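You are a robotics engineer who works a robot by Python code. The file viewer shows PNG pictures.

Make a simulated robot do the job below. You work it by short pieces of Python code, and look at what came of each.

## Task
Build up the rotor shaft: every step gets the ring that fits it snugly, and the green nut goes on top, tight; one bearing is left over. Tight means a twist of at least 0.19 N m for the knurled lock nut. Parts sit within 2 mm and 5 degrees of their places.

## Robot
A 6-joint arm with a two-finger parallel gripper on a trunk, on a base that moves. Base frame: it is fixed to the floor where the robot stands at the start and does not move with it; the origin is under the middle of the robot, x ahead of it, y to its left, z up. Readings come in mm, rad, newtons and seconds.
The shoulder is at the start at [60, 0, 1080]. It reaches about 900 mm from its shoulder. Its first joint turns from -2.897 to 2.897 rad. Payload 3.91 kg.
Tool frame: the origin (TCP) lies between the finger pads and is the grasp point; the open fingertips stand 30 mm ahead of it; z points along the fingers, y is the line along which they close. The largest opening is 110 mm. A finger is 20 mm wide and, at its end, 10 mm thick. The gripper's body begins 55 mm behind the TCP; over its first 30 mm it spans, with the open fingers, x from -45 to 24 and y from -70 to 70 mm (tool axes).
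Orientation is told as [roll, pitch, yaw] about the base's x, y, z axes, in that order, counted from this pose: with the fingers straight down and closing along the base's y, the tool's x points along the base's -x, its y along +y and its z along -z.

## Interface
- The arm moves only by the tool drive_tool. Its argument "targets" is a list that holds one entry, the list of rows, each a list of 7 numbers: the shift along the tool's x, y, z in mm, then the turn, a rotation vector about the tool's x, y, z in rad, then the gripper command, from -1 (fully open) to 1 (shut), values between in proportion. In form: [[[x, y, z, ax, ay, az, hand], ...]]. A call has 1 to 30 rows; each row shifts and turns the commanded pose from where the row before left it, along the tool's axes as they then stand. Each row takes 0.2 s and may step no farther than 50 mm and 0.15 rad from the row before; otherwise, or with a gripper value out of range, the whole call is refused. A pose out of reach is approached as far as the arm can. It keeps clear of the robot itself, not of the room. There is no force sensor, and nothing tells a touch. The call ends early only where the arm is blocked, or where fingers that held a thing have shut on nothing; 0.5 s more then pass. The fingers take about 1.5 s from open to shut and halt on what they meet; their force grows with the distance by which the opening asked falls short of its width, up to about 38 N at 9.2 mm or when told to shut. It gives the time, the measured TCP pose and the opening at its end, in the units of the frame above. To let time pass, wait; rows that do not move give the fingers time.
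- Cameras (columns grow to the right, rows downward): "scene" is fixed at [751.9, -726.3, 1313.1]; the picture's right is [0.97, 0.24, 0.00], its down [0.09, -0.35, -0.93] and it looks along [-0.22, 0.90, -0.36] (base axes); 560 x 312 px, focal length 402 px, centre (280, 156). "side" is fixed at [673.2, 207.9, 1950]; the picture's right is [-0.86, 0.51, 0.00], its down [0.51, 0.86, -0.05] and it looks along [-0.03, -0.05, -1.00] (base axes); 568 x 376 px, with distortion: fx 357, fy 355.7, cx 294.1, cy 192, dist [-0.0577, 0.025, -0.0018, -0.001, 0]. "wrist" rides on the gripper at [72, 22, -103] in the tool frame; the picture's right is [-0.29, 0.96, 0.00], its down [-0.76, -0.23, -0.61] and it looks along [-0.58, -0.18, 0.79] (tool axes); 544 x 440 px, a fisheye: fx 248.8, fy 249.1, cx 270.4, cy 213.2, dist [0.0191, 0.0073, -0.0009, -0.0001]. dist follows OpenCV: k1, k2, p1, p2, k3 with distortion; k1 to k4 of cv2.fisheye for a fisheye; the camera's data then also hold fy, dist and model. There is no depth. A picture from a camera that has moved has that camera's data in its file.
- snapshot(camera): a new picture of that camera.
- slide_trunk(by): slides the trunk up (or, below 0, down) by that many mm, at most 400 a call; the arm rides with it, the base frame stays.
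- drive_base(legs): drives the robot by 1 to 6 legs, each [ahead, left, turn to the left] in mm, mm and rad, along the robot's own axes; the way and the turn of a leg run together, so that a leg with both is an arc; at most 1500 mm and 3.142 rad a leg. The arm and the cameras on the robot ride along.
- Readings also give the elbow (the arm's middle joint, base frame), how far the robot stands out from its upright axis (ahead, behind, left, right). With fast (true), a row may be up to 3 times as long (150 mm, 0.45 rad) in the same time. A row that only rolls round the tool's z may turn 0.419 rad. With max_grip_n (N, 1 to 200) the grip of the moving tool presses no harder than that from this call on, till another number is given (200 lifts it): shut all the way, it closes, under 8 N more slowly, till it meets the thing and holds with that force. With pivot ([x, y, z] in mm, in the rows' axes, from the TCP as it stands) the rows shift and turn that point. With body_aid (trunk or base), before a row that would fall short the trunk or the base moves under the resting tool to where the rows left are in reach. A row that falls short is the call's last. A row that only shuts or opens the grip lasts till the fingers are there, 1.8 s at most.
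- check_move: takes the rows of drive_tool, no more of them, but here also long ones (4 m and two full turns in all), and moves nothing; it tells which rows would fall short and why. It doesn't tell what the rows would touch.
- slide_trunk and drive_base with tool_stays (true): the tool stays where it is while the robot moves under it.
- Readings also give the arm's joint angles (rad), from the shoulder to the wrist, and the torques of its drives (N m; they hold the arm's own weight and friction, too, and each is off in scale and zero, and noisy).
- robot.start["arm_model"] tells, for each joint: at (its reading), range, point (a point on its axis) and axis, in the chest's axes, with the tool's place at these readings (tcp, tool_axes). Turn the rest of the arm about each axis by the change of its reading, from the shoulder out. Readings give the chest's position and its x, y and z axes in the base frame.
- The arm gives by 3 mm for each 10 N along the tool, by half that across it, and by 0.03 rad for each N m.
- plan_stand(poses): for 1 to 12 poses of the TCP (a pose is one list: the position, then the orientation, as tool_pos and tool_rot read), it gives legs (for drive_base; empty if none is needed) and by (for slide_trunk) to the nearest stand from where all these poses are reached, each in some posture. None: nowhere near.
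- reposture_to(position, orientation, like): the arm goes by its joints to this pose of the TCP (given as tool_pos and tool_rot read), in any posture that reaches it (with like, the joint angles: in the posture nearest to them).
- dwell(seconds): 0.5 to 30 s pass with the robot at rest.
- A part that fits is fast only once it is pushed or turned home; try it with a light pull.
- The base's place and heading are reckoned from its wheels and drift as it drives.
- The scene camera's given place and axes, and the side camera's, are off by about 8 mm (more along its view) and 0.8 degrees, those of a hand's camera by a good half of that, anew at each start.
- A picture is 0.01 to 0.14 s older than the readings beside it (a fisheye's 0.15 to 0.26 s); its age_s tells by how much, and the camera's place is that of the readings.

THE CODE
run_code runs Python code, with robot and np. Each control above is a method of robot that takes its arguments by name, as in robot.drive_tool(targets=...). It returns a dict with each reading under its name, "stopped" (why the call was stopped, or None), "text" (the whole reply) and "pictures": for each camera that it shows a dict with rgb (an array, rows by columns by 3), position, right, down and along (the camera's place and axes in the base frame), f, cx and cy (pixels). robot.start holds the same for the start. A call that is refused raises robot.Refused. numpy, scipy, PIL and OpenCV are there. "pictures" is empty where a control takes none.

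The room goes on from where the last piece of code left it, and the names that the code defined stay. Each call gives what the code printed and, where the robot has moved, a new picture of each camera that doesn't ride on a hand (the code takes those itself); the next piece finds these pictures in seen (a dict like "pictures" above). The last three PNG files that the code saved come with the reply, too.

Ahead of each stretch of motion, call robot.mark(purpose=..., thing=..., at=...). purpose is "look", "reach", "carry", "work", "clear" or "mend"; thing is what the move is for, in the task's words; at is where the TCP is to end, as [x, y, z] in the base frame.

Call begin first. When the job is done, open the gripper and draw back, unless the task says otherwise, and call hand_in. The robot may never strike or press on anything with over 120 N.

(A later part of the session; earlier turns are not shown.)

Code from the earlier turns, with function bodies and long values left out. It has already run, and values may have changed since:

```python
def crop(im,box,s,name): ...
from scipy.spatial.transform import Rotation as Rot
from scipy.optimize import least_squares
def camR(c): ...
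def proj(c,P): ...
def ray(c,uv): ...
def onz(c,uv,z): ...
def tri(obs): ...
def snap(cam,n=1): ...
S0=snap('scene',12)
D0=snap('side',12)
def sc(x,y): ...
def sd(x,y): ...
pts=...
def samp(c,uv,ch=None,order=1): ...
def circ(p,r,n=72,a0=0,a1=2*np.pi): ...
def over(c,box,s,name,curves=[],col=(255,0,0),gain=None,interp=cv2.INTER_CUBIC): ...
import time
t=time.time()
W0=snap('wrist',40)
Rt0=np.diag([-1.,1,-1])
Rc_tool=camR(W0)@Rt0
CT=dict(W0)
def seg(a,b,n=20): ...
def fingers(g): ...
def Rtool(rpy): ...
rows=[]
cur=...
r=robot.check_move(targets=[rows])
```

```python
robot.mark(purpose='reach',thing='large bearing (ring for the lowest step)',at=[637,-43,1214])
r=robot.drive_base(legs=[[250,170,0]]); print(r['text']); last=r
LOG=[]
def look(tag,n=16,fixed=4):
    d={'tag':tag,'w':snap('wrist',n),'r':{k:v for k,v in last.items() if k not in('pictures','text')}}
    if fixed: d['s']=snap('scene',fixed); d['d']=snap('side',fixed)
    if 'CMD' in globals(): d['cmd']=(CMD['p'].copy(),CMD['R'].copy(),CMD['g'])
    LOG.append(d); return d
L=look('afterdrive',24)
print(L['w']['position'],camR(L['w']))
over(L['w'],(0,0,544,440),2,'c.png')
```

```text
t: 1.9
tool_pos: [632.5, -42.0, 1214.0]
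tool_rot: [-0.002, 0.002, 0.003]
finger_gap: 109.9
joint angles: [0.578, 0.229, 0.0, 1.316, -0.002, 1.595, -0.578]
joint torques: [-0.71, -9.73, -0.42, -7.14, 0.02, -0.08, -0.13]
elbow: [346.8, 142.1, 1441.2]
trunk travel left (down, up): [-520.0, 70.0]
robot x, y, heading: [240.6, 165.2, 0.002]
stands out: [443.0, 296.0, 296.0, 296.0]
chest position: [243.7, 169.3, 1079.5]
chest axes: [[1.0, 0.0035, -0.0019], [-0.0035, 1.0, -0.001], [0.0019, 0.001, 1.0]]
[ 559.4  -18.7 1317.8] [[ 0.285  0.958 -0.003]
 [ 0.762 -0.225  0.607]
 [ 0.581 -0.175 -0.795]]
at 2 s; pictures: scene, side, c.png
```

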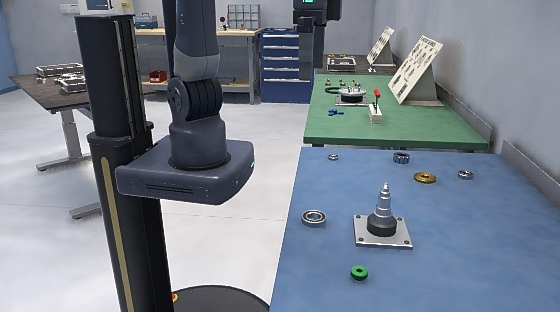

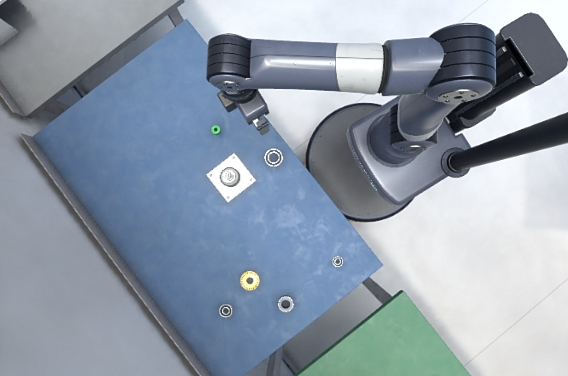

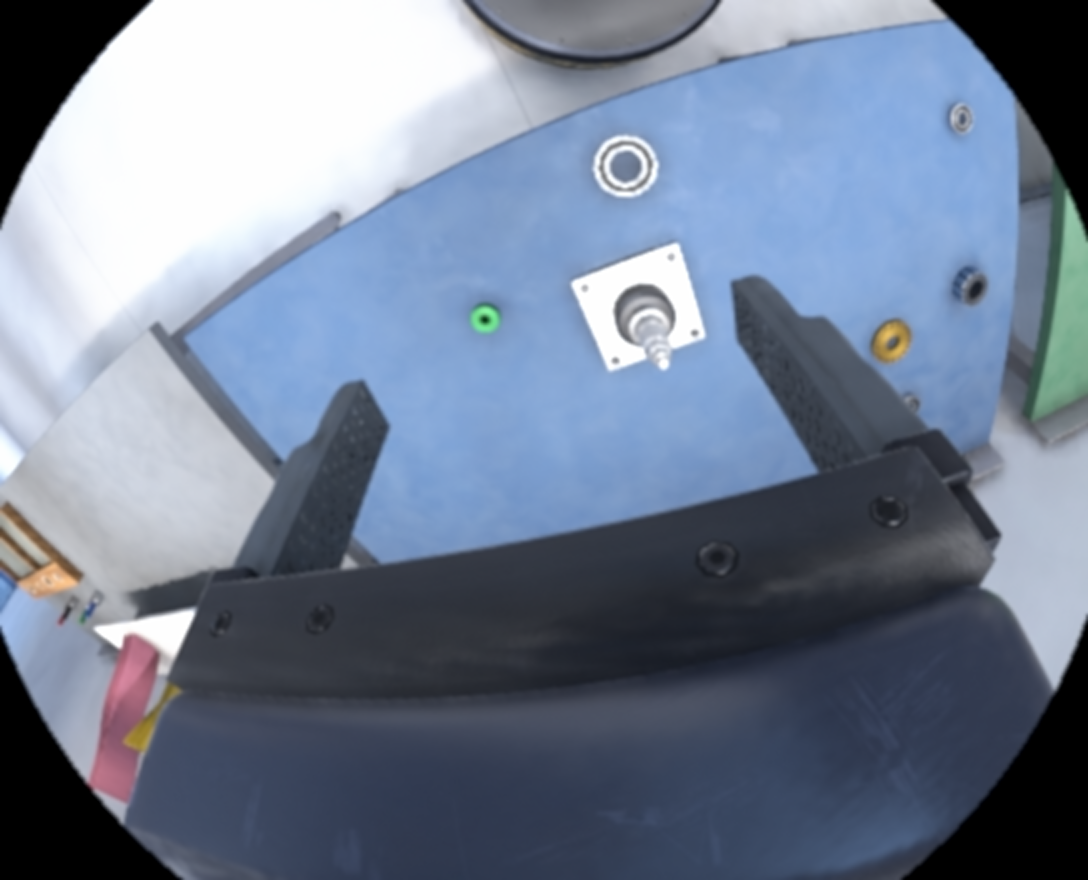

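```python
W1=L['w']
print(onz(W1,[(312.6,82.9),(242.4,159.5)],876), onz(W1,[(285,141.5),(339.5,121),(352.5,168),(304.5,185.5)],871.3).mean(0))
CMD={'p':np.array([632.0,-41.5,1214.4]),'R':Rtool([0,0,0.0035]),'g':110.}
YAW0=0.0035
def gcmd(g): return float(np.clip(1-2*g/110.,-1,1))
def send(poses,**kw):
    # poses: list of (p,R,gap)
    global last
    rows=[]; p0,R0=CMD['p'],CMD['R']
    for p,R,g in poses:
        rows.append([float(v) for v in list(R0.T@(p-p0))+list(Rot.from_matrix(R0.T@R).as_rotvec())+[gcmd(g)]]); p0,R0=p,R
    r=robot.drive_tool(targets=[rows],**kw); last=r
    CMD['p'],CMD['R'],CMD['g']=np.array(p0,float),R0,poses[-1][2]
    HIST.append((CMD['p'].copy(),CMD['R'].copy(),CMD['g'],{k:v for k,v in r.items() if k not in('pictures','text')}))
    print('n',len(rows),'t',r['t'],'stopped',r['stopped'],'cmd',CMD['p'],'pos',r['tool_pos'],'d',np.array(r['tool_pos'])-CMD['p'],'rot',r['tool_rot'],'gap',r['finger_gap'])
    print('   q',r['joint angles'],'tau',r['joint torques'],'chest',r['chest position'])
    if r['stopped']: print(r['text'])
    return r
HIST=[]
def path(way,g=None,R=None,step=40,rnd=25,gspan=(0,0.7),n=None):
    # eased path through way points with rounded corners
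    P=[CMD['p']]+[np.array(w,float) for w in way]; D=[P[0]]
    for i in range(1,len(P)-1):
        a,b,c=P[i-1],P[i],P[i+1]; rr=rnd[i-1] if hasattr(rnd,'__len__') else rnd
        la,lc=np.linalg.norm(a-b),np.linalg.norm(c-b)
        A=b+(a-b)/la*min(rr,la*(0.9 if i==1 else .5)); C=b+(c-b)/lc*min(rr,lc*(0.9 if i==len(P)-2 else .5))
        D+=[(1-t)**2*A+2*t*(1-t)*b+t*t*C for t in np.linspace(0,1,12)]
    D=np.array(D+[P[-1]]); s=np.r_[0,np.cumsum(np.linalg.norm(np.diff(D,axis=0),axis=1))]
    R=CMD['R'] if R is None else R; rv=Rot.from_matrix(CMD['R'].T@R).as_rotvec()
    if n is None: n=int(max(2,np.ceil(s[-1]*1.4/step),np.ceil(np.linalg.norm(rv)*1.4/0.14)))
    g=CMD['g'] if g is None else g; out=[]
    for i in range(1,n+1):
        t=i/n; e=0.25*t+0.75*(3*t*t-2*t**3)
        p=np.array([np.interp(e*s[-1],s,D[:,k]) for k in range(3)])
        out.append((p,CMD['R']@Rot.from_rotvec(rv*e).as_matrix(),g if t>gspan[0] else CMD['g']))
    return out
robot.mark(purpose='reach',thing='large bearing (ring for the lowest step)',at=[643,35,950])
send(path([(643,35,1020),(643,35,950)],g=80,rnd=60,step=45))
L=look('aboveBig',24)
over(L['w'],(0,0,544,440),2,'c.png')
```

```text
[[ 633.831   33.29   876.   ]
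 [ 740.56  -130.894  876.   ]] [775.717  19.092 871.3  ]
n 9 t 4.2 stopped None cmd [643.  35. 950.] pos [640.1, 33.0, 951.2] d [-2.9 -2.   1.2] rot [-0.002, 0.004, 0.003] gap 79.9
   q [0.384, 0.494, 0.0, 1.859, -0.003, 0.791, -0.38] tau [-1.43, -11.27, -0.02, -4.55, 0.09, -0.05, -0.04] chest [242.7, 168.6, 1080.0]
at 4 s; pictures: scene, side, c.png
```

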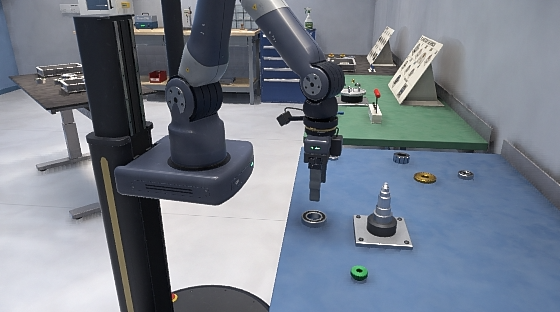

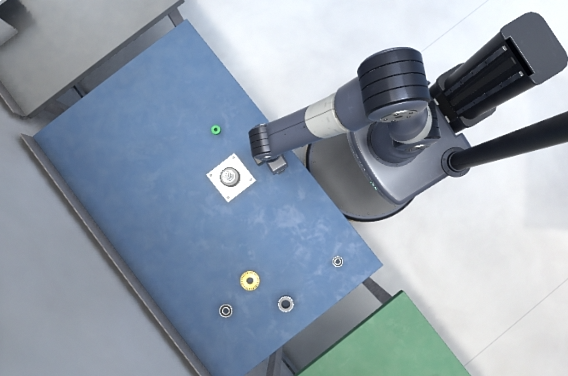

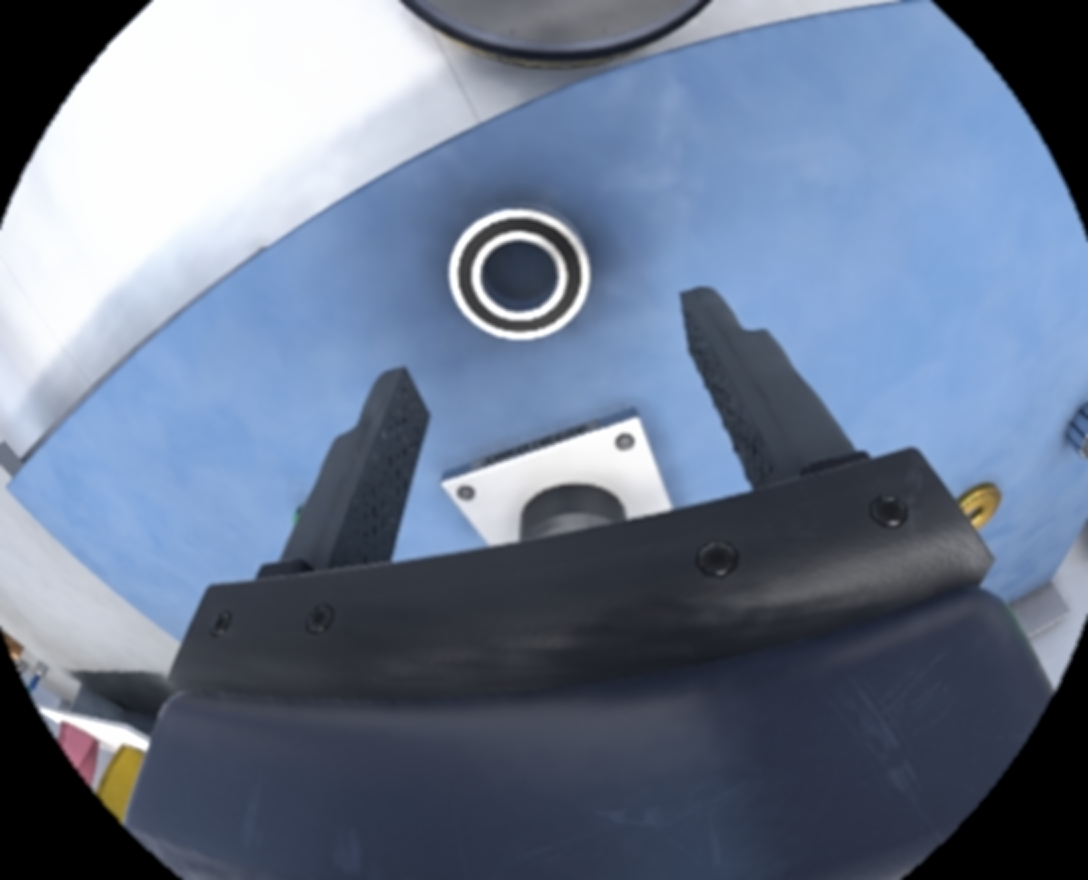

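```python
W2=L['w']; print(W2['position'],camR(W2))
from scipy.ndimage import gaussian_filter1d
def edges(c,uv,w=3.0,pol=0,minG=3,closed=False,wt=None):
    uv=np.array(uv,float)
    T=(np.roll(uv,-1,0)-np.roll(uv,1,0)) if closed else np.gradient(uv,axis=0)
    T/=np.linalg.norm(T,axis=1,keepdims=True); N=np.stack([T[:,1],-T[:,0]],1)
    if closed or pol:
        if np.mean(np.sum((uv-uv.mean(0))*N,1))<0: N=-N
    ts=np.arange(-w-1,w+1.001,0.1); out=[]; G=[]
    Q=(uv[:,None,:]+ts[None,:,None]*N[:,None,:]).reshape(-1,2)
    V=samp(c,Q,order=3).reshape(len(uv),len(ts),3)
    dV=gaussian_filter1d(V,4,axis=1,order=1)*10
    g=np.linalg.norm(dV,axis=2)/1.732 if pol==0 else pol*(dV.mean(2) if wt is None else dV@np.array(wt))
    for i in range(len(uv)):
        gi=g[i,10:-10]; j=np.argmax(gi)
        if 0<j<len(gi)-1 and gi[j]>minG:
            d=0.5*(gi[j-1]-gi[j+1])/(gi[j-1]-2*gi[j]+gi[j+1]-1e-9)
            out.append(uv[i]+N[i]*(ts[10+j]+0.1*d))
    return np.array(out).reshape(-1,2)
def ct(w,pos=None,R=None):
    c=dict(w); c['position']=CAL['p'] if pos is None else pos; c['right'],c['down'],c['along']=CAL['R'] if R is None else R; return c
al=np.array([-72.,-22,98]); al/=np.linalg.norm(al); rt=np.array([-22.,72,0]); rt/=np.linalg.norm(rt); Rnom=np.array([rt,np.cross(al,rt),al]); print(Rnom)
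CAL={'p':np.array([72.,22,-103]),'R':Rnom}
over(ct(W2),(130,170,240,295),8,'a.png',fingers(80),gain=0.6)
over(ct(W2),(325,130,445,255),8,'b.png',fingers(80),gain=0.6)
over(W2,(215,92,305,182),11,'c.png')
```

```text
[ 565.9   55.7 1054.5] [[ 0.288  0.958 -0.002]
 [ 0.762 -0.228  0.606]
 [ 0.58  -0.176 -0.795]]
[[-0.292  0.956  0.   ]
 [-0.758 -0.232 -0.609]
 [-0.583 -0.178  0.793]]
at 4 s; pictures: a.png, b.png, c.png
```

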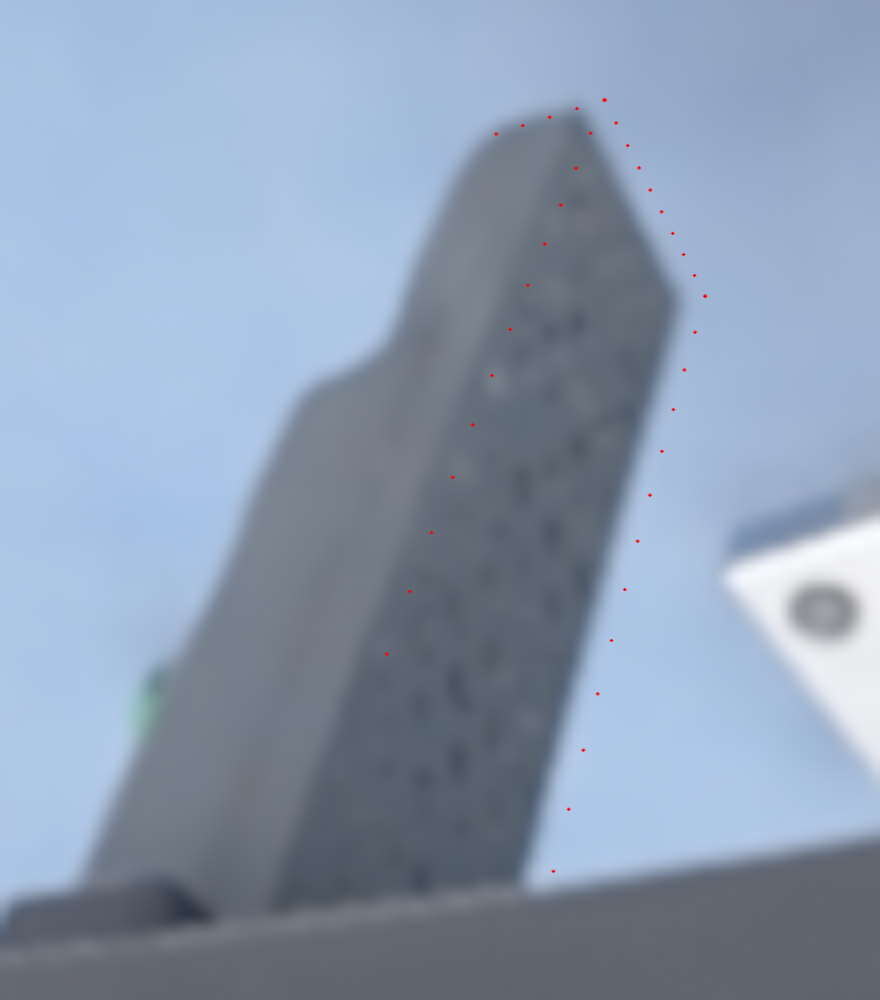

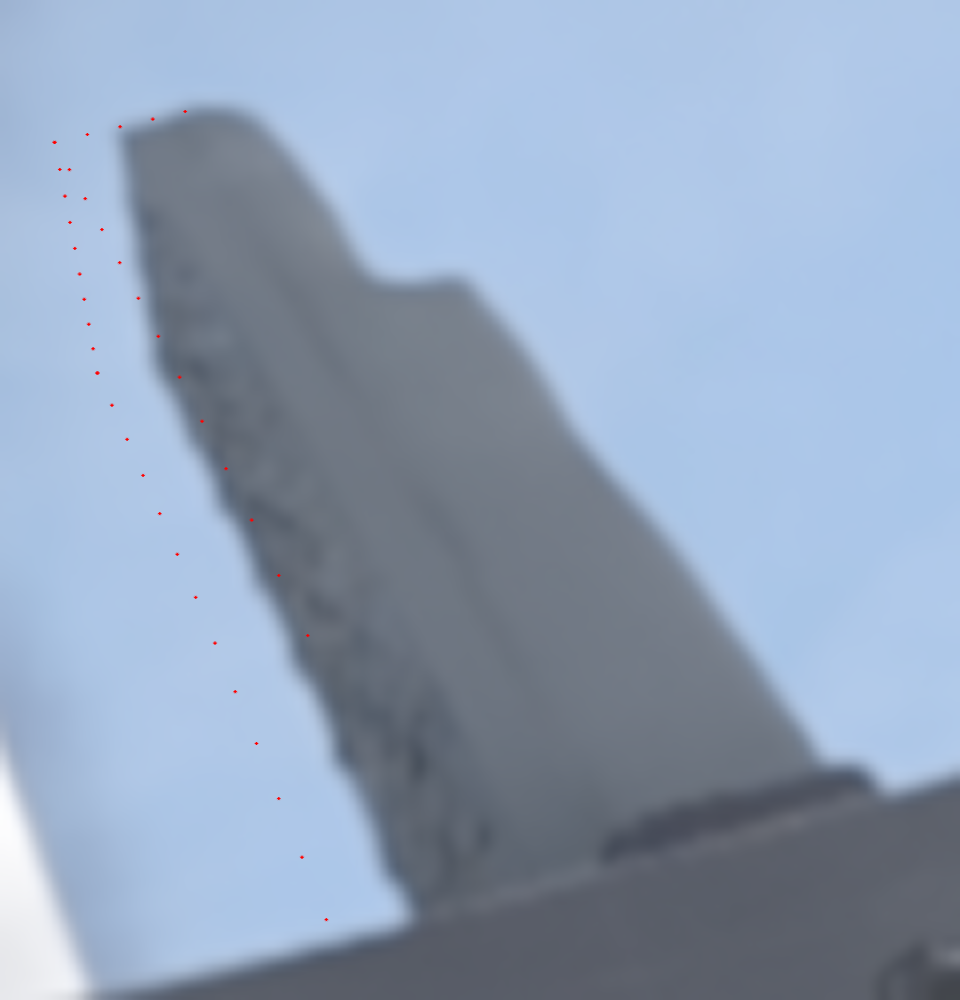

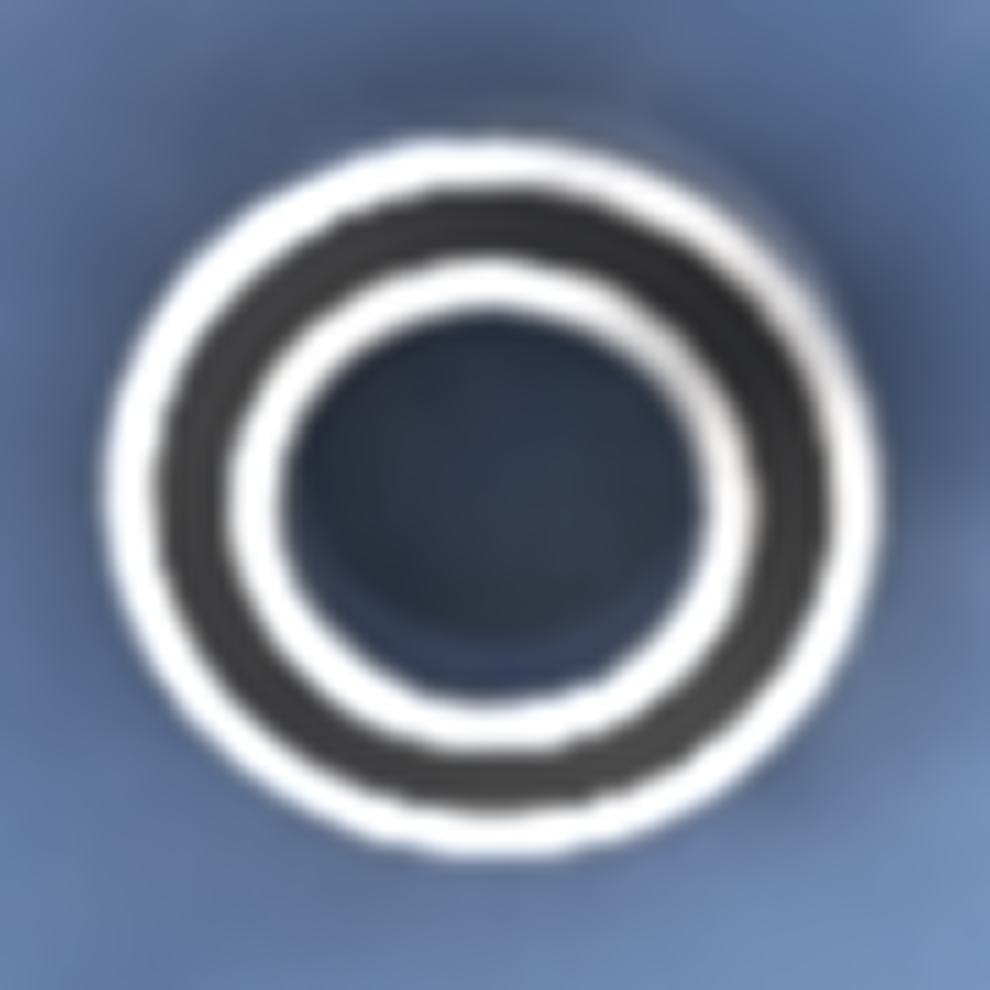

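```python
def fingerlines(g,o=0,hw=10,zt=30):
    out=[]
    for s in(-1,1):
        y=s*(g/2+o)
        out+=[((-8,y,zt),(8,y,zt)),((-hw,y,27),(-hw,y,-22)),((hw,y+s*1.2,zt),(hw,y+s*4.5,zt))]
    return out
def fingerobs(w,g,sh=None,o=0,which=range(6),wd=3):
    c=ct(w); obs=[]
    for i,(a,b) in enumerate(fingerlines(g,o)):
        if i not in which: continue
        uv=proj(c,seg(a,b,[14,30,4][i%3]))
        if sh is not None: uv=uv+sh[i//3]
        obs.append((g,i,edges(w,uv,wd)))
    return obs
FO=fingerobs(W1,110,[(-4.5,1),(9.5,-2)],wd=4)+fingerobs(W2,80,[(-3.5,1),(8.5,-1.5)],wd=4)
def linres(c,a,b,uv):
    n=np.cross(np.array(a)-c['position'],np.array(b)-c['position']); n/=np.linalg.norm(n); return ray(c,uv)@n*249
def fres(x):
    c=ct(W1,np.array([72,22,-103])+x[:3],Rnom@Rot.from_rotvec(x[3:6]).as_matrix())
    return np.concatenate([linres(c,*fingerlines(g,x[6],10+x[7])[i],uv) for g,i,uv in FO if len(uv)])
for so in (3,0.05):
    s=least_squares(lambda x:np.r_[fres(x)/0.5,x[:3]/4,x[3:6]/0.008,x[6]/so,x[7]/0.3],np.zeros(8),loss='soft_l1')
    print(s.x,fres(s.x).std(),np.sqrt(np.diag(np.linalg.inv(s.jac.T@s.jac))))
over(W2,(130,130,445,295),4,'a.png',[uv for g,i,uv in FO if g==80])
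over(W1,(130,130,445,295),4,'b.png',[uv for g,i,uv in FO if g==110])
```

```text
[-3.455 -2.629  8.261 -0.002  0.005  0.005  0.842 -0.377] 0.1361654189323782 [0.444 0.318 0.493 0.002 0.003 0.002 0.163 0.079]
[-4.19  -2.925  9.56  -0.001  0.005  0.005  0.321 -0.471] 0.17564174494726548 [0.457 0.323 0.494 0.002 0.004 0.002 0.163 0.079]
at 4 s; pictures: a.png, b.png
```

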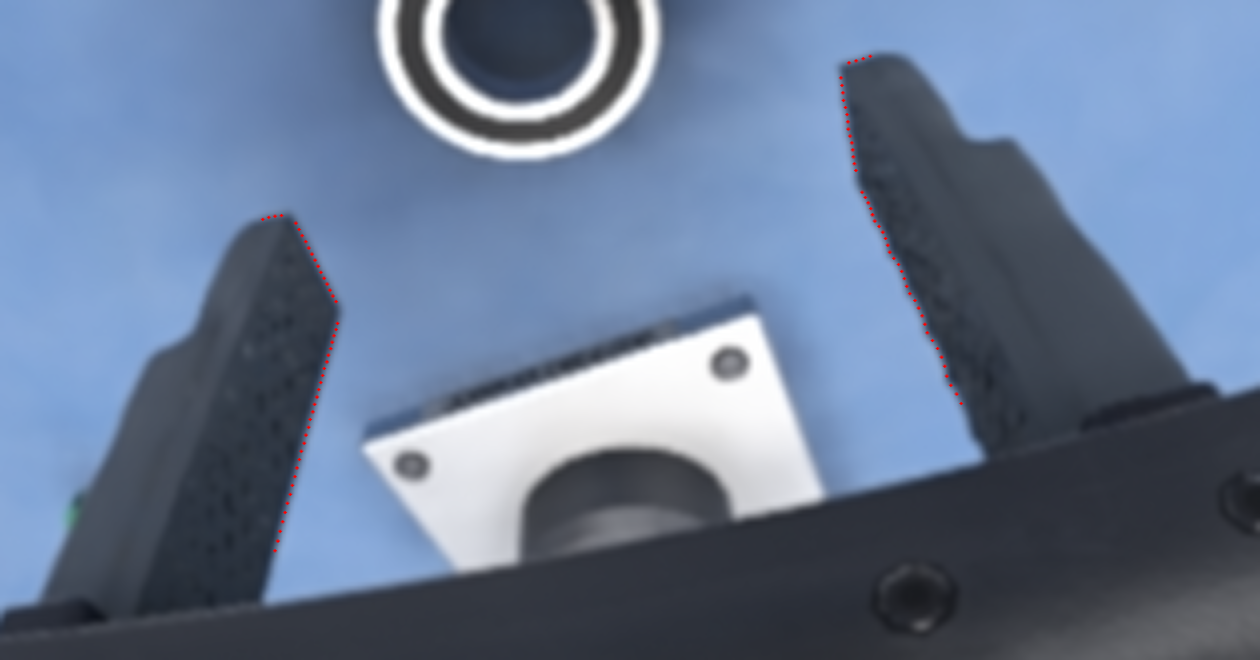

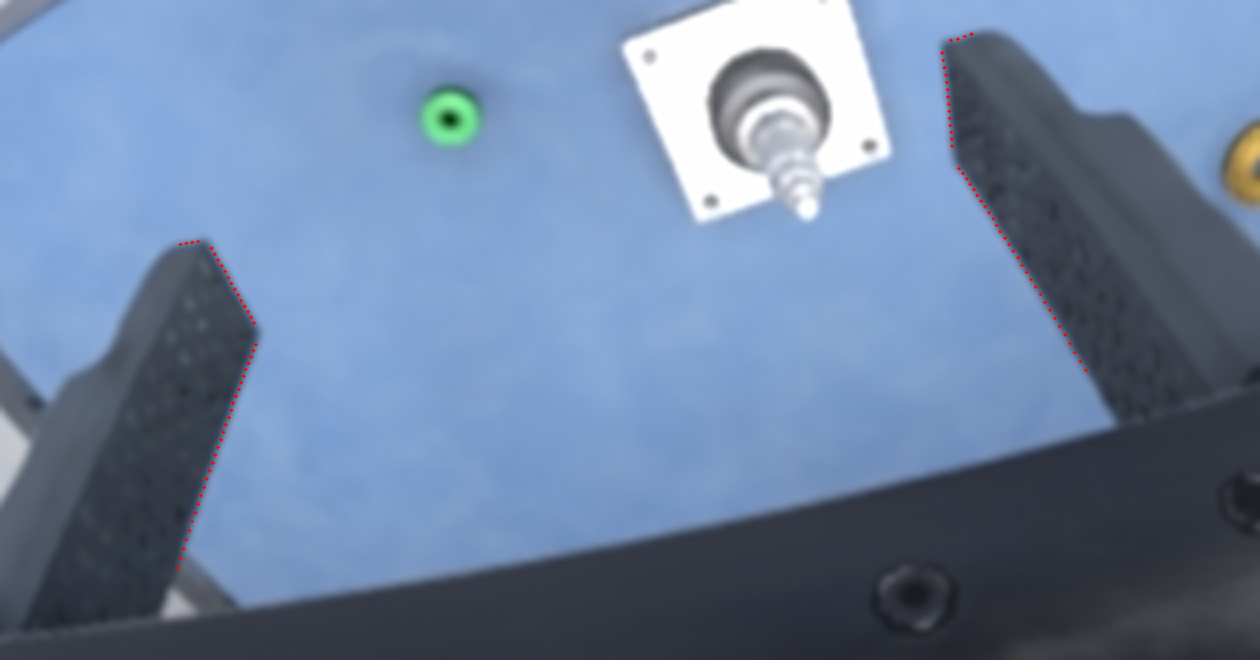

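```python
s=least_squares(lambda x:np.r_[fres(x)/0.5,x[:3]/np.array([5,4,7]),x[3:6]/0.008,x[6]/3,x[7]/0.5],np.zeros(8),loss='soft_l1'); XF=s.x
CAL={'p':np.array([72,22,-103])+XF[:3],'R':Rnom@Rot.from_rotvec(XF[3:6]).as_matrix()}
AM=robot.start['arm_model']
def fk(q):
    R=np.eye(3); t=np.zeros(3)
    for i in range(7):
        ax=np.array(AM['axis'][i]); 
        if np.linalg.norm(ax)<.5: continue
        Ri=Rot.from_rotvec(ax/np.linalg.norm(ax)*(q[i]-AM['at'][i])).as_matrix(); pi=np.array(AM['point'][i])
        t=t+R@(pi-Ri@pi); R=R@Ri
    return R@np.array(AM['tcp'])+t, R@np.array(AM['tool_axes']).T
def rpy(R): return Rot.from_matrix(R@Rt0.T).as_euler('xyz')
def toolpose(L,verbose=False):
    w=L['w']; r=L['r']
    Ra=camR(w).T@Rnom; pa=w['position']-Ra@np.array([72,22,-103.])
    Rb=Rtool(r['tool_rot']); pb=np.array(r['tool_pos'])
    A=np.array(r['chest axes']).T; pf,Rf=fk(r['joint angles']); pc=A@pf+r['chest position']; Rc=A@Rf
    if verbose: print('cam',pa,rpy(Ra),'read',pb,rpy(Rb),'fk',pc,rpy(Rc),'fk chest',pf,rpy(Rf))
    return (pa+pb)/2, Rot.from_matrix([Ra,Rb]).mean().as_matrix()
def cw(L,pose=None):
    p,R=pose if pose is not None else L.get('pose') or toolpose(L)
    return ct(L['w'],p+R@CAL['p'],CAL['R']@R.T)
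for L in LOG: toolpose(L,True)
def fitring(c,p0,radii,pols,w=2.0,it=3,n=60,mask=None,wt=None,minG=3):
    p=np.array(p0,float); radii=np.array(radii,float)
    for k in range(it):
        E=[]
        for r_,pol in zip(radii,pols):
            e=edges(c,proj(c,circ(p,r_,n)),w,pol,closed=True,wt=wt,minG=minG)
            if mask is not None and len(e): e=e[mask(onz(c,e,p[2])-p,r_)]
            E.append(e)
        Q=[onz(c,e,p[2])[:,:2] for e in E]
        f=lambda x:np.concatenate([np.linalg.norm(q-x[:2],axis=1)-x[2+i] for i,q in enumerate(Q)])
        s=least_squares(f,np.r_[p[:2],radii],loss='soft_l1',f_scale=0.15); p[:2]=s.x[:2]; radii=s.x[2:]
    return p,radii,E,np.median(np.abs(f(s.x)))
for z in (866,870,874,878):
    for L,uv in zip(LOG,[(312.6,82.9),(259.5,136.7)]):
        c=cw(L); p,rad,E,sd_=fitring(c,onz(c,uv,z)[0],[15,19,23.7,27.5],[1,-1,1,-1]); print(z,L['tag'],p,rad,rad.mean(),sd_)
```

```text
cam [ 631.145  -40.364 1214.551] [-0.002  0.004  0.007] read [ 632.5  -42.  1214. ] [-0.002  0.002  0.003] fk [ 631.109  -42.882 1214.25 ] [-0.003  0.001  0.004] fk chest [ 386.404 -213.669  135.271] [-0.002 -0.     0.   ]
cam [637.574  33.909 951.228] [-0.001  0.004  0.004] read [640.1  33.  951.2] [-0.002  0.004  0.003] fk [639.129  33.57  951.691] [-0.001  0.003  0.002] fk chest [ 396.016 -136.403 -128.125] [-0.001  0.003 -0.002]
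866 afterdrive [640.806  29.467 866.   ] [13.944 19.069 23.076 27.926] 21.003811974670395 0.11697475658722212
866 aboveBig [632.406  24.992 866.   ] [14.835 18.221 23.516 26.835] 20.85181506539286 0.07368479636172154
870 afterdrive [640.108  29.003 870.   ] [13.819 18.897 22.868 27.674] 20.814208440097598 0.11591781668421852
870 aboveBig [631.034  25.608 870.   ] [14.505 17.817 22.994 26.239] 20.388677954391227 0.07208760568933315
874 afterdrive [639.41   28.539 874.   ] [13.693 18.725 22.66  27.421] 20.624605315789754 0.11485932456233883
874 aboveBig [629.661  26.223 874.   ] [14.175 17.412 22.472 25.643] 19.925543458989807 0.0704852851073019
878 afterdrive [638.711  28.074 878.   ] [13.567 18.552 22.451 27.169] 20.435002570450205 0.11380111820163386
878 aboveBig [628.289  26.839 878.   ] [13.846 17.008 21.949 25.047] 19.462411910942606 0.06888125088851371
at 4 s; pictures: none, as the robot has not moved
```

```python
L=LOG[1]; p,R=toolpose(L)
FW=[f@R.T+p for f in fingers(80)]
over(L['s'],(280,120,360,235),9,'a.png',FW)
L=LOG[0]; p,R=toolpose(L)
FW=[f@R.T+p for f in fingers(110)]
over(L['d'],(200,70,300,170),9,'b.png',FW)
over(LOG[0]['w'],(275,110,365,200),10,'c.png')
```

```text
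at 4 s; pictures: a.png, b.png, c.png
```

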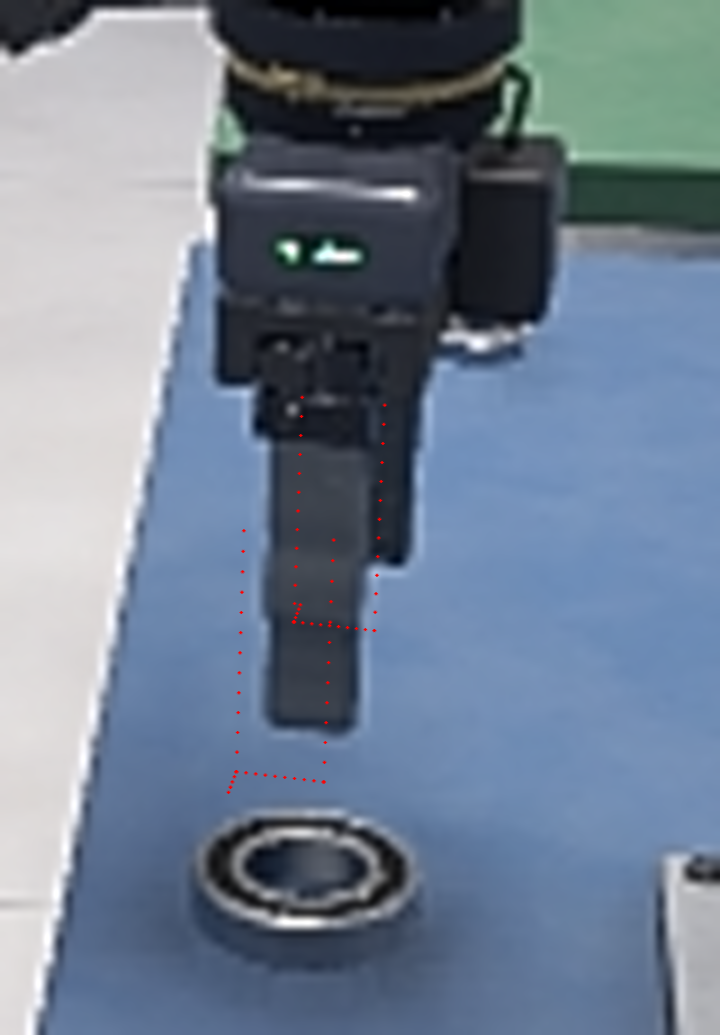

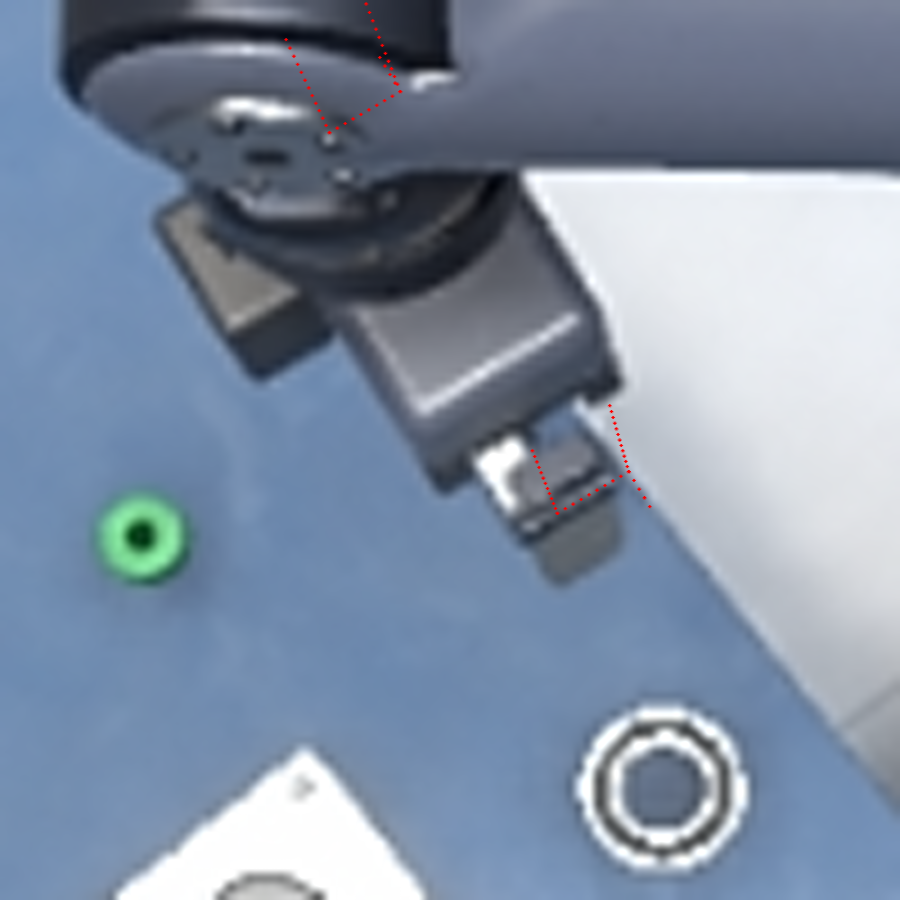

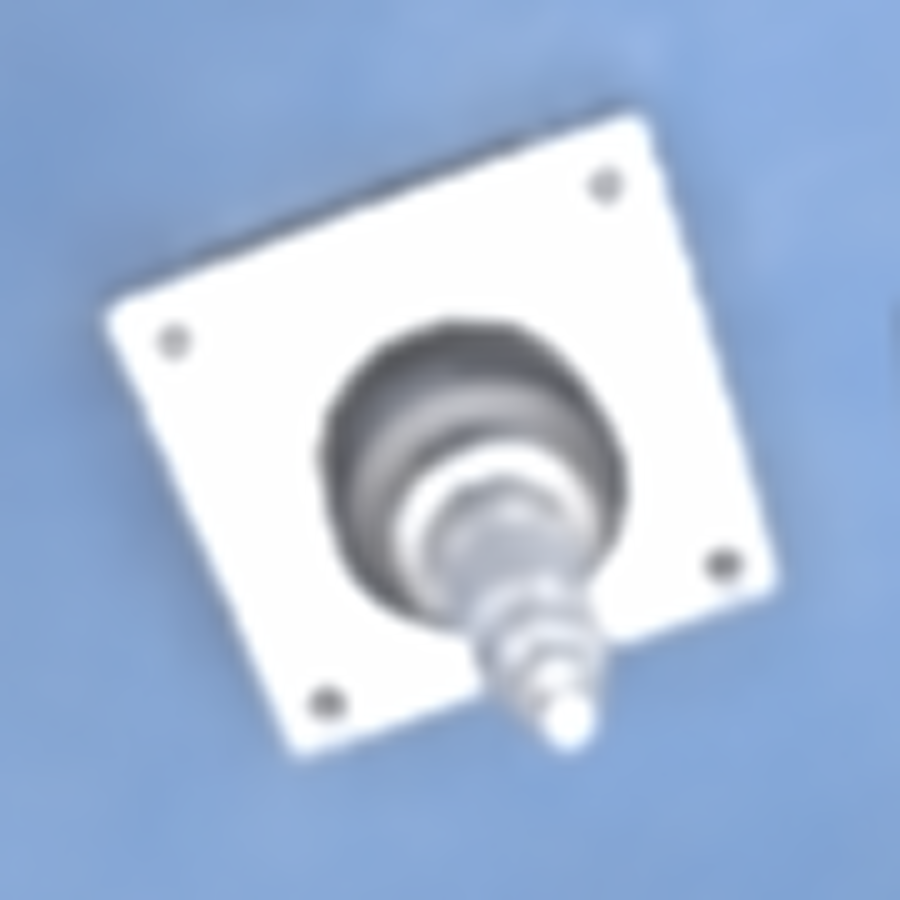

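```python
def blob(c,uv,rad=2.5,sign=-1):
    uv=np.array(uv,float); im=c['avg'].mean(2)
    for k in range(6):
        x0,y0=np.round(uv).astype(int); R_=int(rad+2); Y,X=np.mgrid[y0-R_:y0+R_+1,x0-R_:x0+R_+1]
        d=np.hypot(X-uv[0],Y-uv[1]); v=im[Y,X]; bg=np.median(v[(d>rad)&(d<rad+1.2)])
        wgt=np.clip(sign*(v-bg),0,None); wgt=np.minimum(wgt,0.6*wgt[d<rad].max())*np.clip(rad+.5-d,0,1)
        uv=np.array([(wgt*X).sum(),(wgt*Y).sum()])/wgt.sum()
    return uv
OB={}
C1,C2=cw(LOG[0]),cw(LOG[1])
OB['b1']={'S':blob(S0,(357.9,216.2)),'D':blob(D0,(250.2,179),1.8),'1':blob(W1,(335,128.1)),'2':blob(W2,(312.3,220.3),5.5)}
OB['b2']={'S':blob(S0,(360.6,238.9)),'D':blob(D0,(233.2,157),1.8),'1':blob(W1,(291.9,143.7)),'2':blob(W2,(232.5,246),5.5)}
OB['b3']={'S':blob(S0,(406.1,241.8)),'D':blob(D0,(210.4,174.7),1.8),'1':blob(W1,(307.2,179.9))}
OB['b4']={'S':blob(S0,(399.2,218.8)),'D':blob(D0,(227.7,197),1.8),'1':blob(W1,(346.9,166.1))}
def ringc(c,uv,z,radii,pols,**k):
    p,rad,E,sd_=fitring(c,onz(c,uv,z)[0],radii,pols,**k); return proj(c,p)[0]
OB['bigB']={'S':pts['bigB'][0],'D':ringc(D0,pts['bigB'][1],865,[14,19,23.5,27.5],[1,-1,1,-1],w=1),'1':ringc(C1,(312.6,82.9),865,[14,19,23.5,27.5],[1,-1,1,-1]),'2':ringc(C2,(259.5,136.7),865,[15,18,23.5,27],[1,-1,1,-1])}
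OB['nut']={'S':pts['nut'][0],'D':blob(D0,pts['nut'][1],2),'1':blob(W1,(242.3,159.4),3)}
OB['smallB']={'S':pts['smallB'][0],'D':ringc(D0,pts['smallB'][1],861,[7,16.5],[1,-1],w=1),'1':ringc(C1,(480.7,58.5),861,[7,16.5],[1,-1],w=1)}
OB['spacer']={'S':pts['spacer'][0],'D':ringc(D0,pts['spacer'][1],875,[12.5],[1],w=1.5),'1':ringc(C1,(487,143),875,[12.5],[1],w=1.5)}
OB['brass']={'S':pts['brass'][0],'D':ringc(D0,pts['brass'][1],857,[10,30],[1,-1],w=1.5,wt=[1,0,-.5]),'1':ringc(C1,(446,170.5),857,[30],[-1],w=1.5,wt=[1,0,-.5])}
print(OB)
CAMS={'S':S0,'D':D0,'1':C1,'2':C2}
def pert(c,x):
    d=dict(c); d['position']=c['position']+x[:3]; d['right'],d['down'],d['along']=camR(c)@Rot.from_rotvec(x[3:6]).as_matrix().T; return d
# table front edge and left edge as lines
def tline(c,a,b,w=5,n=40): return edges(c,proj(c,seg(a,b,n)),w,minG=8)
TE={'front':{'S':edges(S0,np.linspace((300.5,150),(270,308),30),2),'D':tline(D0,(658,-460,863),(526,460,863),2),'1':tline(C1,(645,-400,851),(530,420,851)),'2':tline(C2,(640,-400,851),(540,300,851),8)}}
over(C1,(0,0,544,220),2,'a.png',[TE['front']['1']]+[o['1'] for o in OB.values()])
over(C2,(0,0,544,270),2,'b.png',[TE['front']['2']]+[o['2'] for o in OB.values() if '2' in o])
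HT={'bigB':13,'nut':12,'smallB':9,'spacer':24,'brass':6}
def unpack(x):
    cams={k:pert(CAMS[k],x[6*i:6*i+6]) for i,k in enumerate(CAMS)}
    zt,sx,sy,sa,sr,sz=x[24:30]; P={}
    for i,k in enumerate(['b1','b2','b3','b4']): a=sa+3*np.pi/4+i*np.pi/2; P[k]=np.array([sx+sr*np.cos(a),sy+sr*np.sin(a),zt+sz])
    for i,k in enumerate(HT): P[k]=x[30+3*i:33+3*i]+[0,0,zt]
    return cams,P
def res(x,sw=0.02):
    cams,P=unpack(x); r=[]
    for k,o in OB.items():
        for ck,uv in o.items(): r+=list((proj(cams[ck],P[k])[0]-uv)/(0.15 if k[0]=='b' and k!='brass' else 0.3))
    r+=list(x[0:3]/10)+list(x[3:6]/.014)+list(x[6:9]/10)+list(x[9:12]/.014)+list(x[12:15]/1)+list(x[18:21]/1)+list(x[15:18]/sw)+list((x[21:24]-x[15:18])/0.004)
    r+=[(x[32+3*i]-HT[k])/(0.3 if k[-1]=='B' else 2) for i,k in enumerate(HT)]+[(x[29]-9)/2]
    return np.array(r)
x0=np.r_[np.zeros(24),851,776,15,0.14,62,9,635,27,13,745,-135,12,632,400,9,830,428,24,890,315,6]
s=least_squares(res,x0,loss='soft_l1'); print(s.x[:24].reshape(4,6),s.x[24:30],s.x[30:].reshape(-1,3),s.cost,res(s.x).round(1),np.sqrt(np.diag(np.linalg.inv(s.jac.T@s.jac)))[:30],sep='\n')
```

```text
{'b1': {'S': array([357.856, 216.047]), 'D': array([250.422, 179.154]), '1': array([335.114, 128.085]), '2': array([311.878, 220.416])}, 'b2': {'S': array([360.567, 238.909]), 'D': array([233.1  , 157.056]), '1': array([291.923, 143.655]), '2': array([232.529, 246.042])}, 'b3': {'S': array([406.147, 241.745]), 'D': array([210.309, 174.88 ]), '1': array([307.32 , 179.903])}, 'b4': {'S': array([399.296, 218.554]), 'D': array([227.677, 197.023]), '1': array([346.92 , 166.107])}, 'bigB': {'S': array([313.417, 215.583]), 'D': array([273.185, 157.1  ]), '1': array([312.482,  82.864]), '2': array([259.144, 138.235])}, 'nut': {'S': array([358.917, 270.083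]), 'D': array([215.117, 129.077]), '1': array([241.964, 159.446])}, 'smallB': {'S': array([332.75 , 155.583]), 'D': array([337.234, 261.152]), '1': array([480.816,  59.02 ])}, 'spacer': {'S': array([400.917, 154.583]), 'D': array([285.224, 303.779]), '1': array([487.477, 144.445])}, 'brass': {'S': array([424.583, 176.083]), 'D': array([249.413, 280.275]), '1': array([445.376, 170.949])}}
[[  2.829   1.056  -5.352  -0.012   0.002   0.008]
 [ -3.046   4.314 -15.014  -0.013   0.006  -0.003]
 [ -2.505  -1.286   0.064  -0.005   0.006   0.004]
 [  2.543   1.098   0.067   0.      0.002   0.007]]
[850.948 777.594  12.37    0.131  61.689  10.931]
[[ 635.482   26.234   12.996]
 [ 743.925 -138.906   13.908]
 [ 629.821  394.528    8.978]
 [ 826.056  422.054   20.243]
 [ 885.038  309.735    6.156]]
18.018204319586534
[-0.   1.3  0.9  1.7 -0.6 -0.9 -0.1  0.2 -0.2 -0.3 -0.4 -0.3  1.3  0.1  0.3 -0.1  0.5 -0.4 -0.3 -1.9 -0.4  0.7 -0.4 -0.1  0.2  0.8 -0.5  0.   0.1
 -0.1 -0.3  0.1 -0.1 -0.2  0.  -0.   0.1  0.2  0.  -0.1  0.1 -0.2 -0.  -0.3 -0.  -0.  -0.1  0.   0.4 -0.6  0.2 -0.3 -0.1 -0.  -0.3  1.1 -0.2 -0.5
  2.   0.4  0.3  0.1 -0.5 -0.8  0.1  0.6 -0.3  0.4 -1.5 -0.9  0.4 -0.2 -2.5 -1.3  0.1  2.5  1.1  0.1 -0.3  0.3  0.2  1.4 -1.1  0.6 -0.   1.  -0.1
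 -1.9  0.1  1. ]
[6.56  5.42  3.129 0.003 0.004 0.008 8.47  8.406 6.113 0.008 0.008 0.008 3.149 1.615 0.964 0.004 0.006 0.008 3.201 1.545 0.97  0.005 0.008 0.009
 2.606 3.783 2.54  0.008 0.444 0.749]
at 4 s; pictures: a.png, b.png
```

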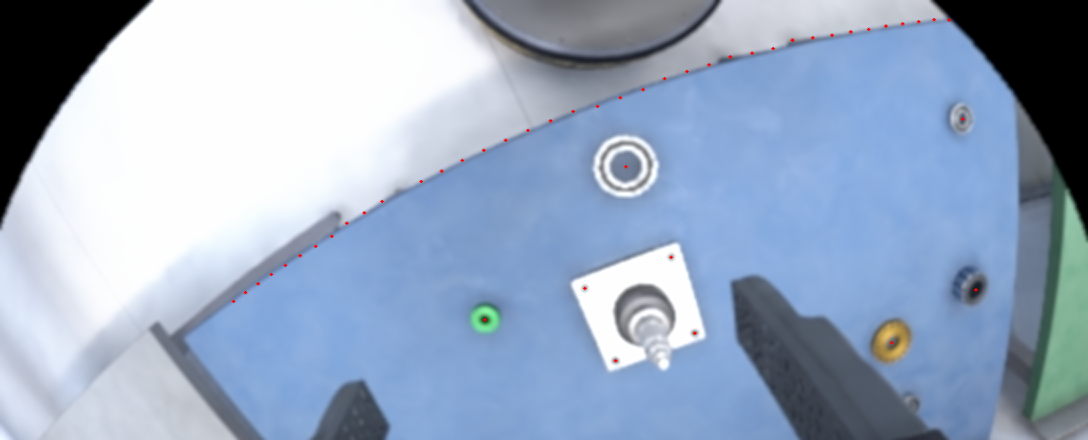

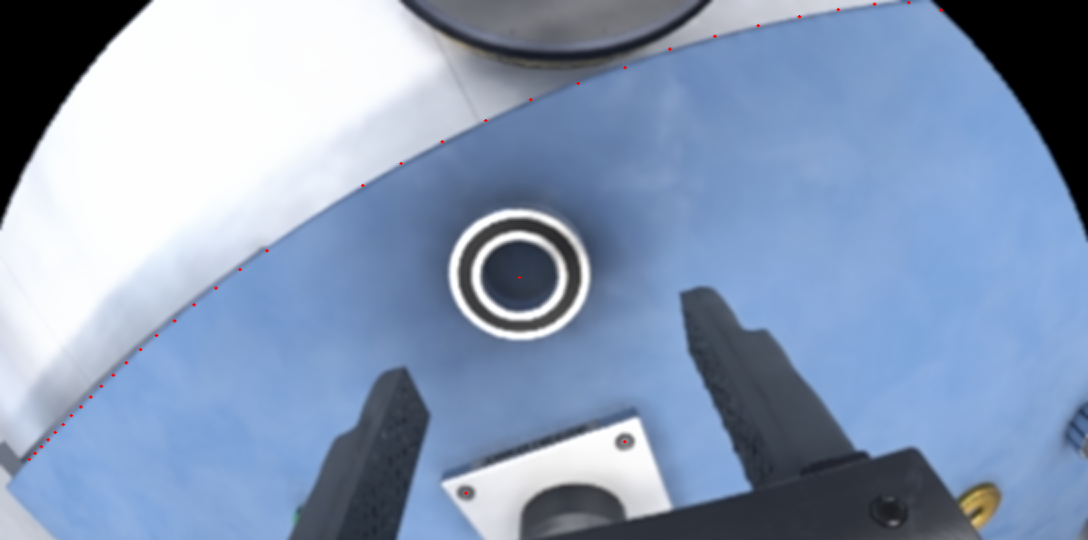

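```python
LOG[0]['pose']=(np.array([632.0,-41.5,1214.4]),Rtool([0,0,YAW0])); LOG[1]['pose']=LOG[1]['cmd'][:2]
C1,C2=cw(LOG[0]),cw(LOG[1]); CAMS={'S':S0,'D':D0,'1':C1,'2':C2}
s=least_squares(res,x0,loss='soft_l1'); print(s.x[:24].reshape(4,6),s.x[24:30],s.x[30:].reshape(-1,3),s.cost,sep='\n')
XB=s.x; BC,BP=unpack(XB)
for z in (860,862,864,866):
    for L,uv in zip(LOG,[(312.6,82.9),(259.5,136.7)]):
        c=cw(L); p,rad,E,sd_=fitring(c,onz(c,uv,z)[0],[15,19,23.7,27.5],[1,-1,1,-1]); print(z,L['tag'],p,rad,rad.mean(),sd_)
sc_=dict(BC['S']); sc_['avg']=LOG[1]['s']['avg']
p,R=LOG[1]['pose']
over(sc_,(280,160,360,235),12,'a.png',[f@R.T+p for f in fingers(80)]+[circ(BP['bigB'],27.5),circ(BP['bigB']-[0,0,13],27.5)])
```

```text
[[  4.439  -2.701  -5.158  -0.011   0.001   0.006]
 [ -1.786   4.375 -10.961  -0.011   0.004  -0.005]
 [ -1.016  -0.729  -0.023  -0.006   0.007   0.004]
 [  0.952   0.703   0.145  -0.001   0.004   0.005]]
[848.809 781.084  12.812   0.129  62.032  10.963]
[[ 638.196   27.006   12.991]
 [ 746.905 -139.194   13.861]
 [ 633.224  397.451    8.979]
 [ 830.666  424.827   20.536]
 [ 889.802  311.695    6.305]]
13.573731275450196
860 afterdrive [643.253  30.521 860.   ] [14.147 19.346 23.413 28.331] 21.30919593505236 0.11831189654374352
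860 aboveBig [638.57   25.937 860.   ] [15.235 18.713 24.151 27.558] 21.41403387851937 0.08040878736137813
862 afterdrive [642.897  30.285 862.   ] [14.084 19.26  23.309 28.205] 21.214292822706437 0.11777789621912849
862 aboveBig [637.875  26.242 862.   ] [15.07  18.51  23.889 27.259] 21.18207163860354 0.07972750020408714
864 afterdrive [642.541  30.05  864.   ] [14.021 19.174 23.204 28.079] 21.1193895969884 0.117244966210861
864 aboveBig [637.18   26.547 864.   ] [14.905 18.307 23.627 26.961] 20.95011018885379 0.07904399599903122
866 afterdrive [642.186  29.814 866.   ] [13.958 19.088 23.1   27.952] 21.024486530187442 0.11671206520914978
866 aboveBig [636.485  26.853 866.   ] [14.74  18.105 23.366 26.662] 20.718149382639055 0.07835859281442303
at 4 s; pictures: a.png
```

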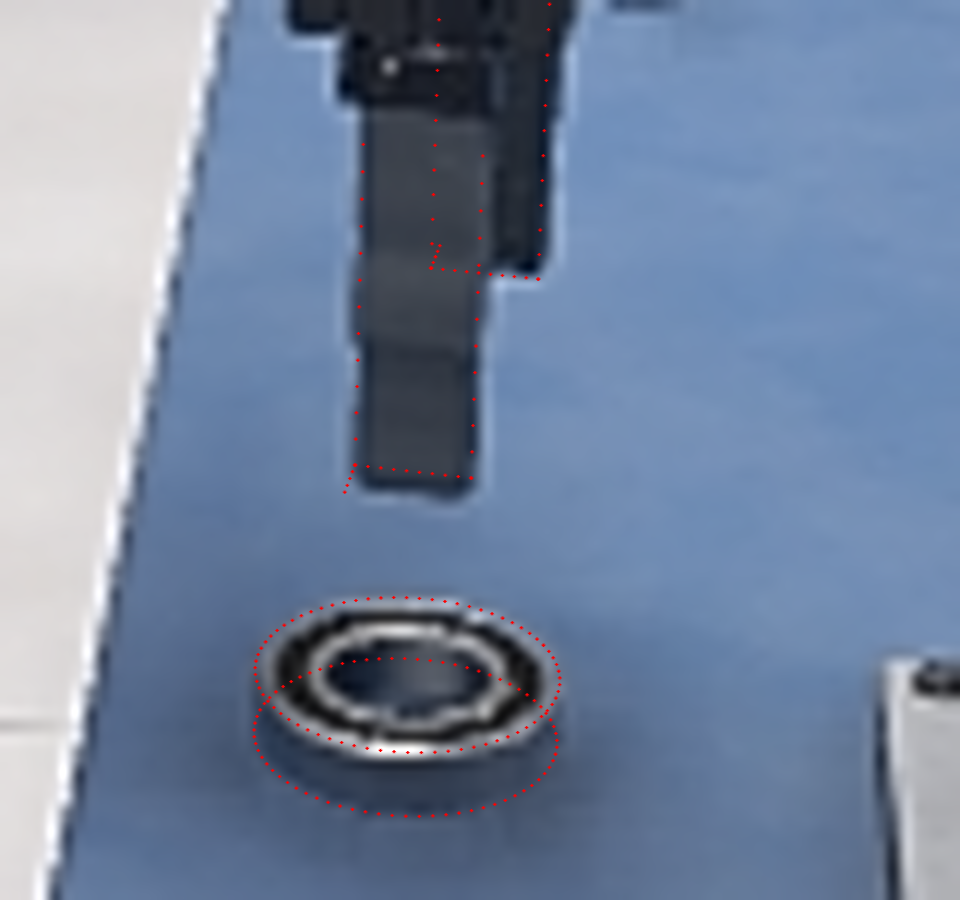

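```python
robot.mark(purpose='reach',thing='large bearing (ring for the lowest step)',at=[637.2,26.3,883])
send(path([(637.2,26.3,910),(637.2,26.3,883)],g=70,step=22))
L=look('atBig',16); L['pose']=L['cmd'][:2]; toolpose(L,True)
c=ct(L['w'])
for z in (19,20,21,22):
    p,rad,E,sd_=fitring(c,(0,0,z),[15,18.4,23.7,27.2],[1,-1,1,-1],w=3); print(p,rad,rad.mean(),sd_)
over(c,(170,120,380,290),5,'a.png',E+fingers(70+2*XF[6]))
```

```text
n 5 t 5.4 stopped None cmd [637.2  26.3 883. ] pos [635.4, 24.5, 892.4] d [-1.8 -1.8  9.4] rot [-0.021, 0.0, 0.001] gap 69.7
   q [0.403, 0.644, 0.0, 1.89, -0.033, 0.6, -0.375] tau [-0.16, -3.06, -0.28, -0.62, 0.14, -0.64, -0.12] chest [241.8, 169.3, 1079.5]
cam [634.019  27.456 891.478] [-0.02   0.001  0.006] read [635.4  24.5 892.4] [-0.021  0.     0.001] fk [634.901  24.521 891.221] [-0.021 -0.001  0.003] fk chest [ 392.485 -146.062 -188.567] [-0.02  -0.    -0.001]
[82613.139 45149.462    19.   ] [88018.694 67843.955 96105.784 68104.466] 80018.22464117288 14712.516352518433
[ 11757.417 114414.243     20.   ] [129360.803 107671.518 109874.675 130381.259] 119322.06377656982 8887.795528794617
[ 0.299 -2.362 21.   ] [12.981 16.037 21.051 24.105] 18.543597594262344 0.33042749321436027
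[ 3.698  0.838 22.   ] [17.676 20.878 25.989 29.266] 23.452193567758712 0.37073128620781226
at 5 s; pictures: scene, side, a.png
```

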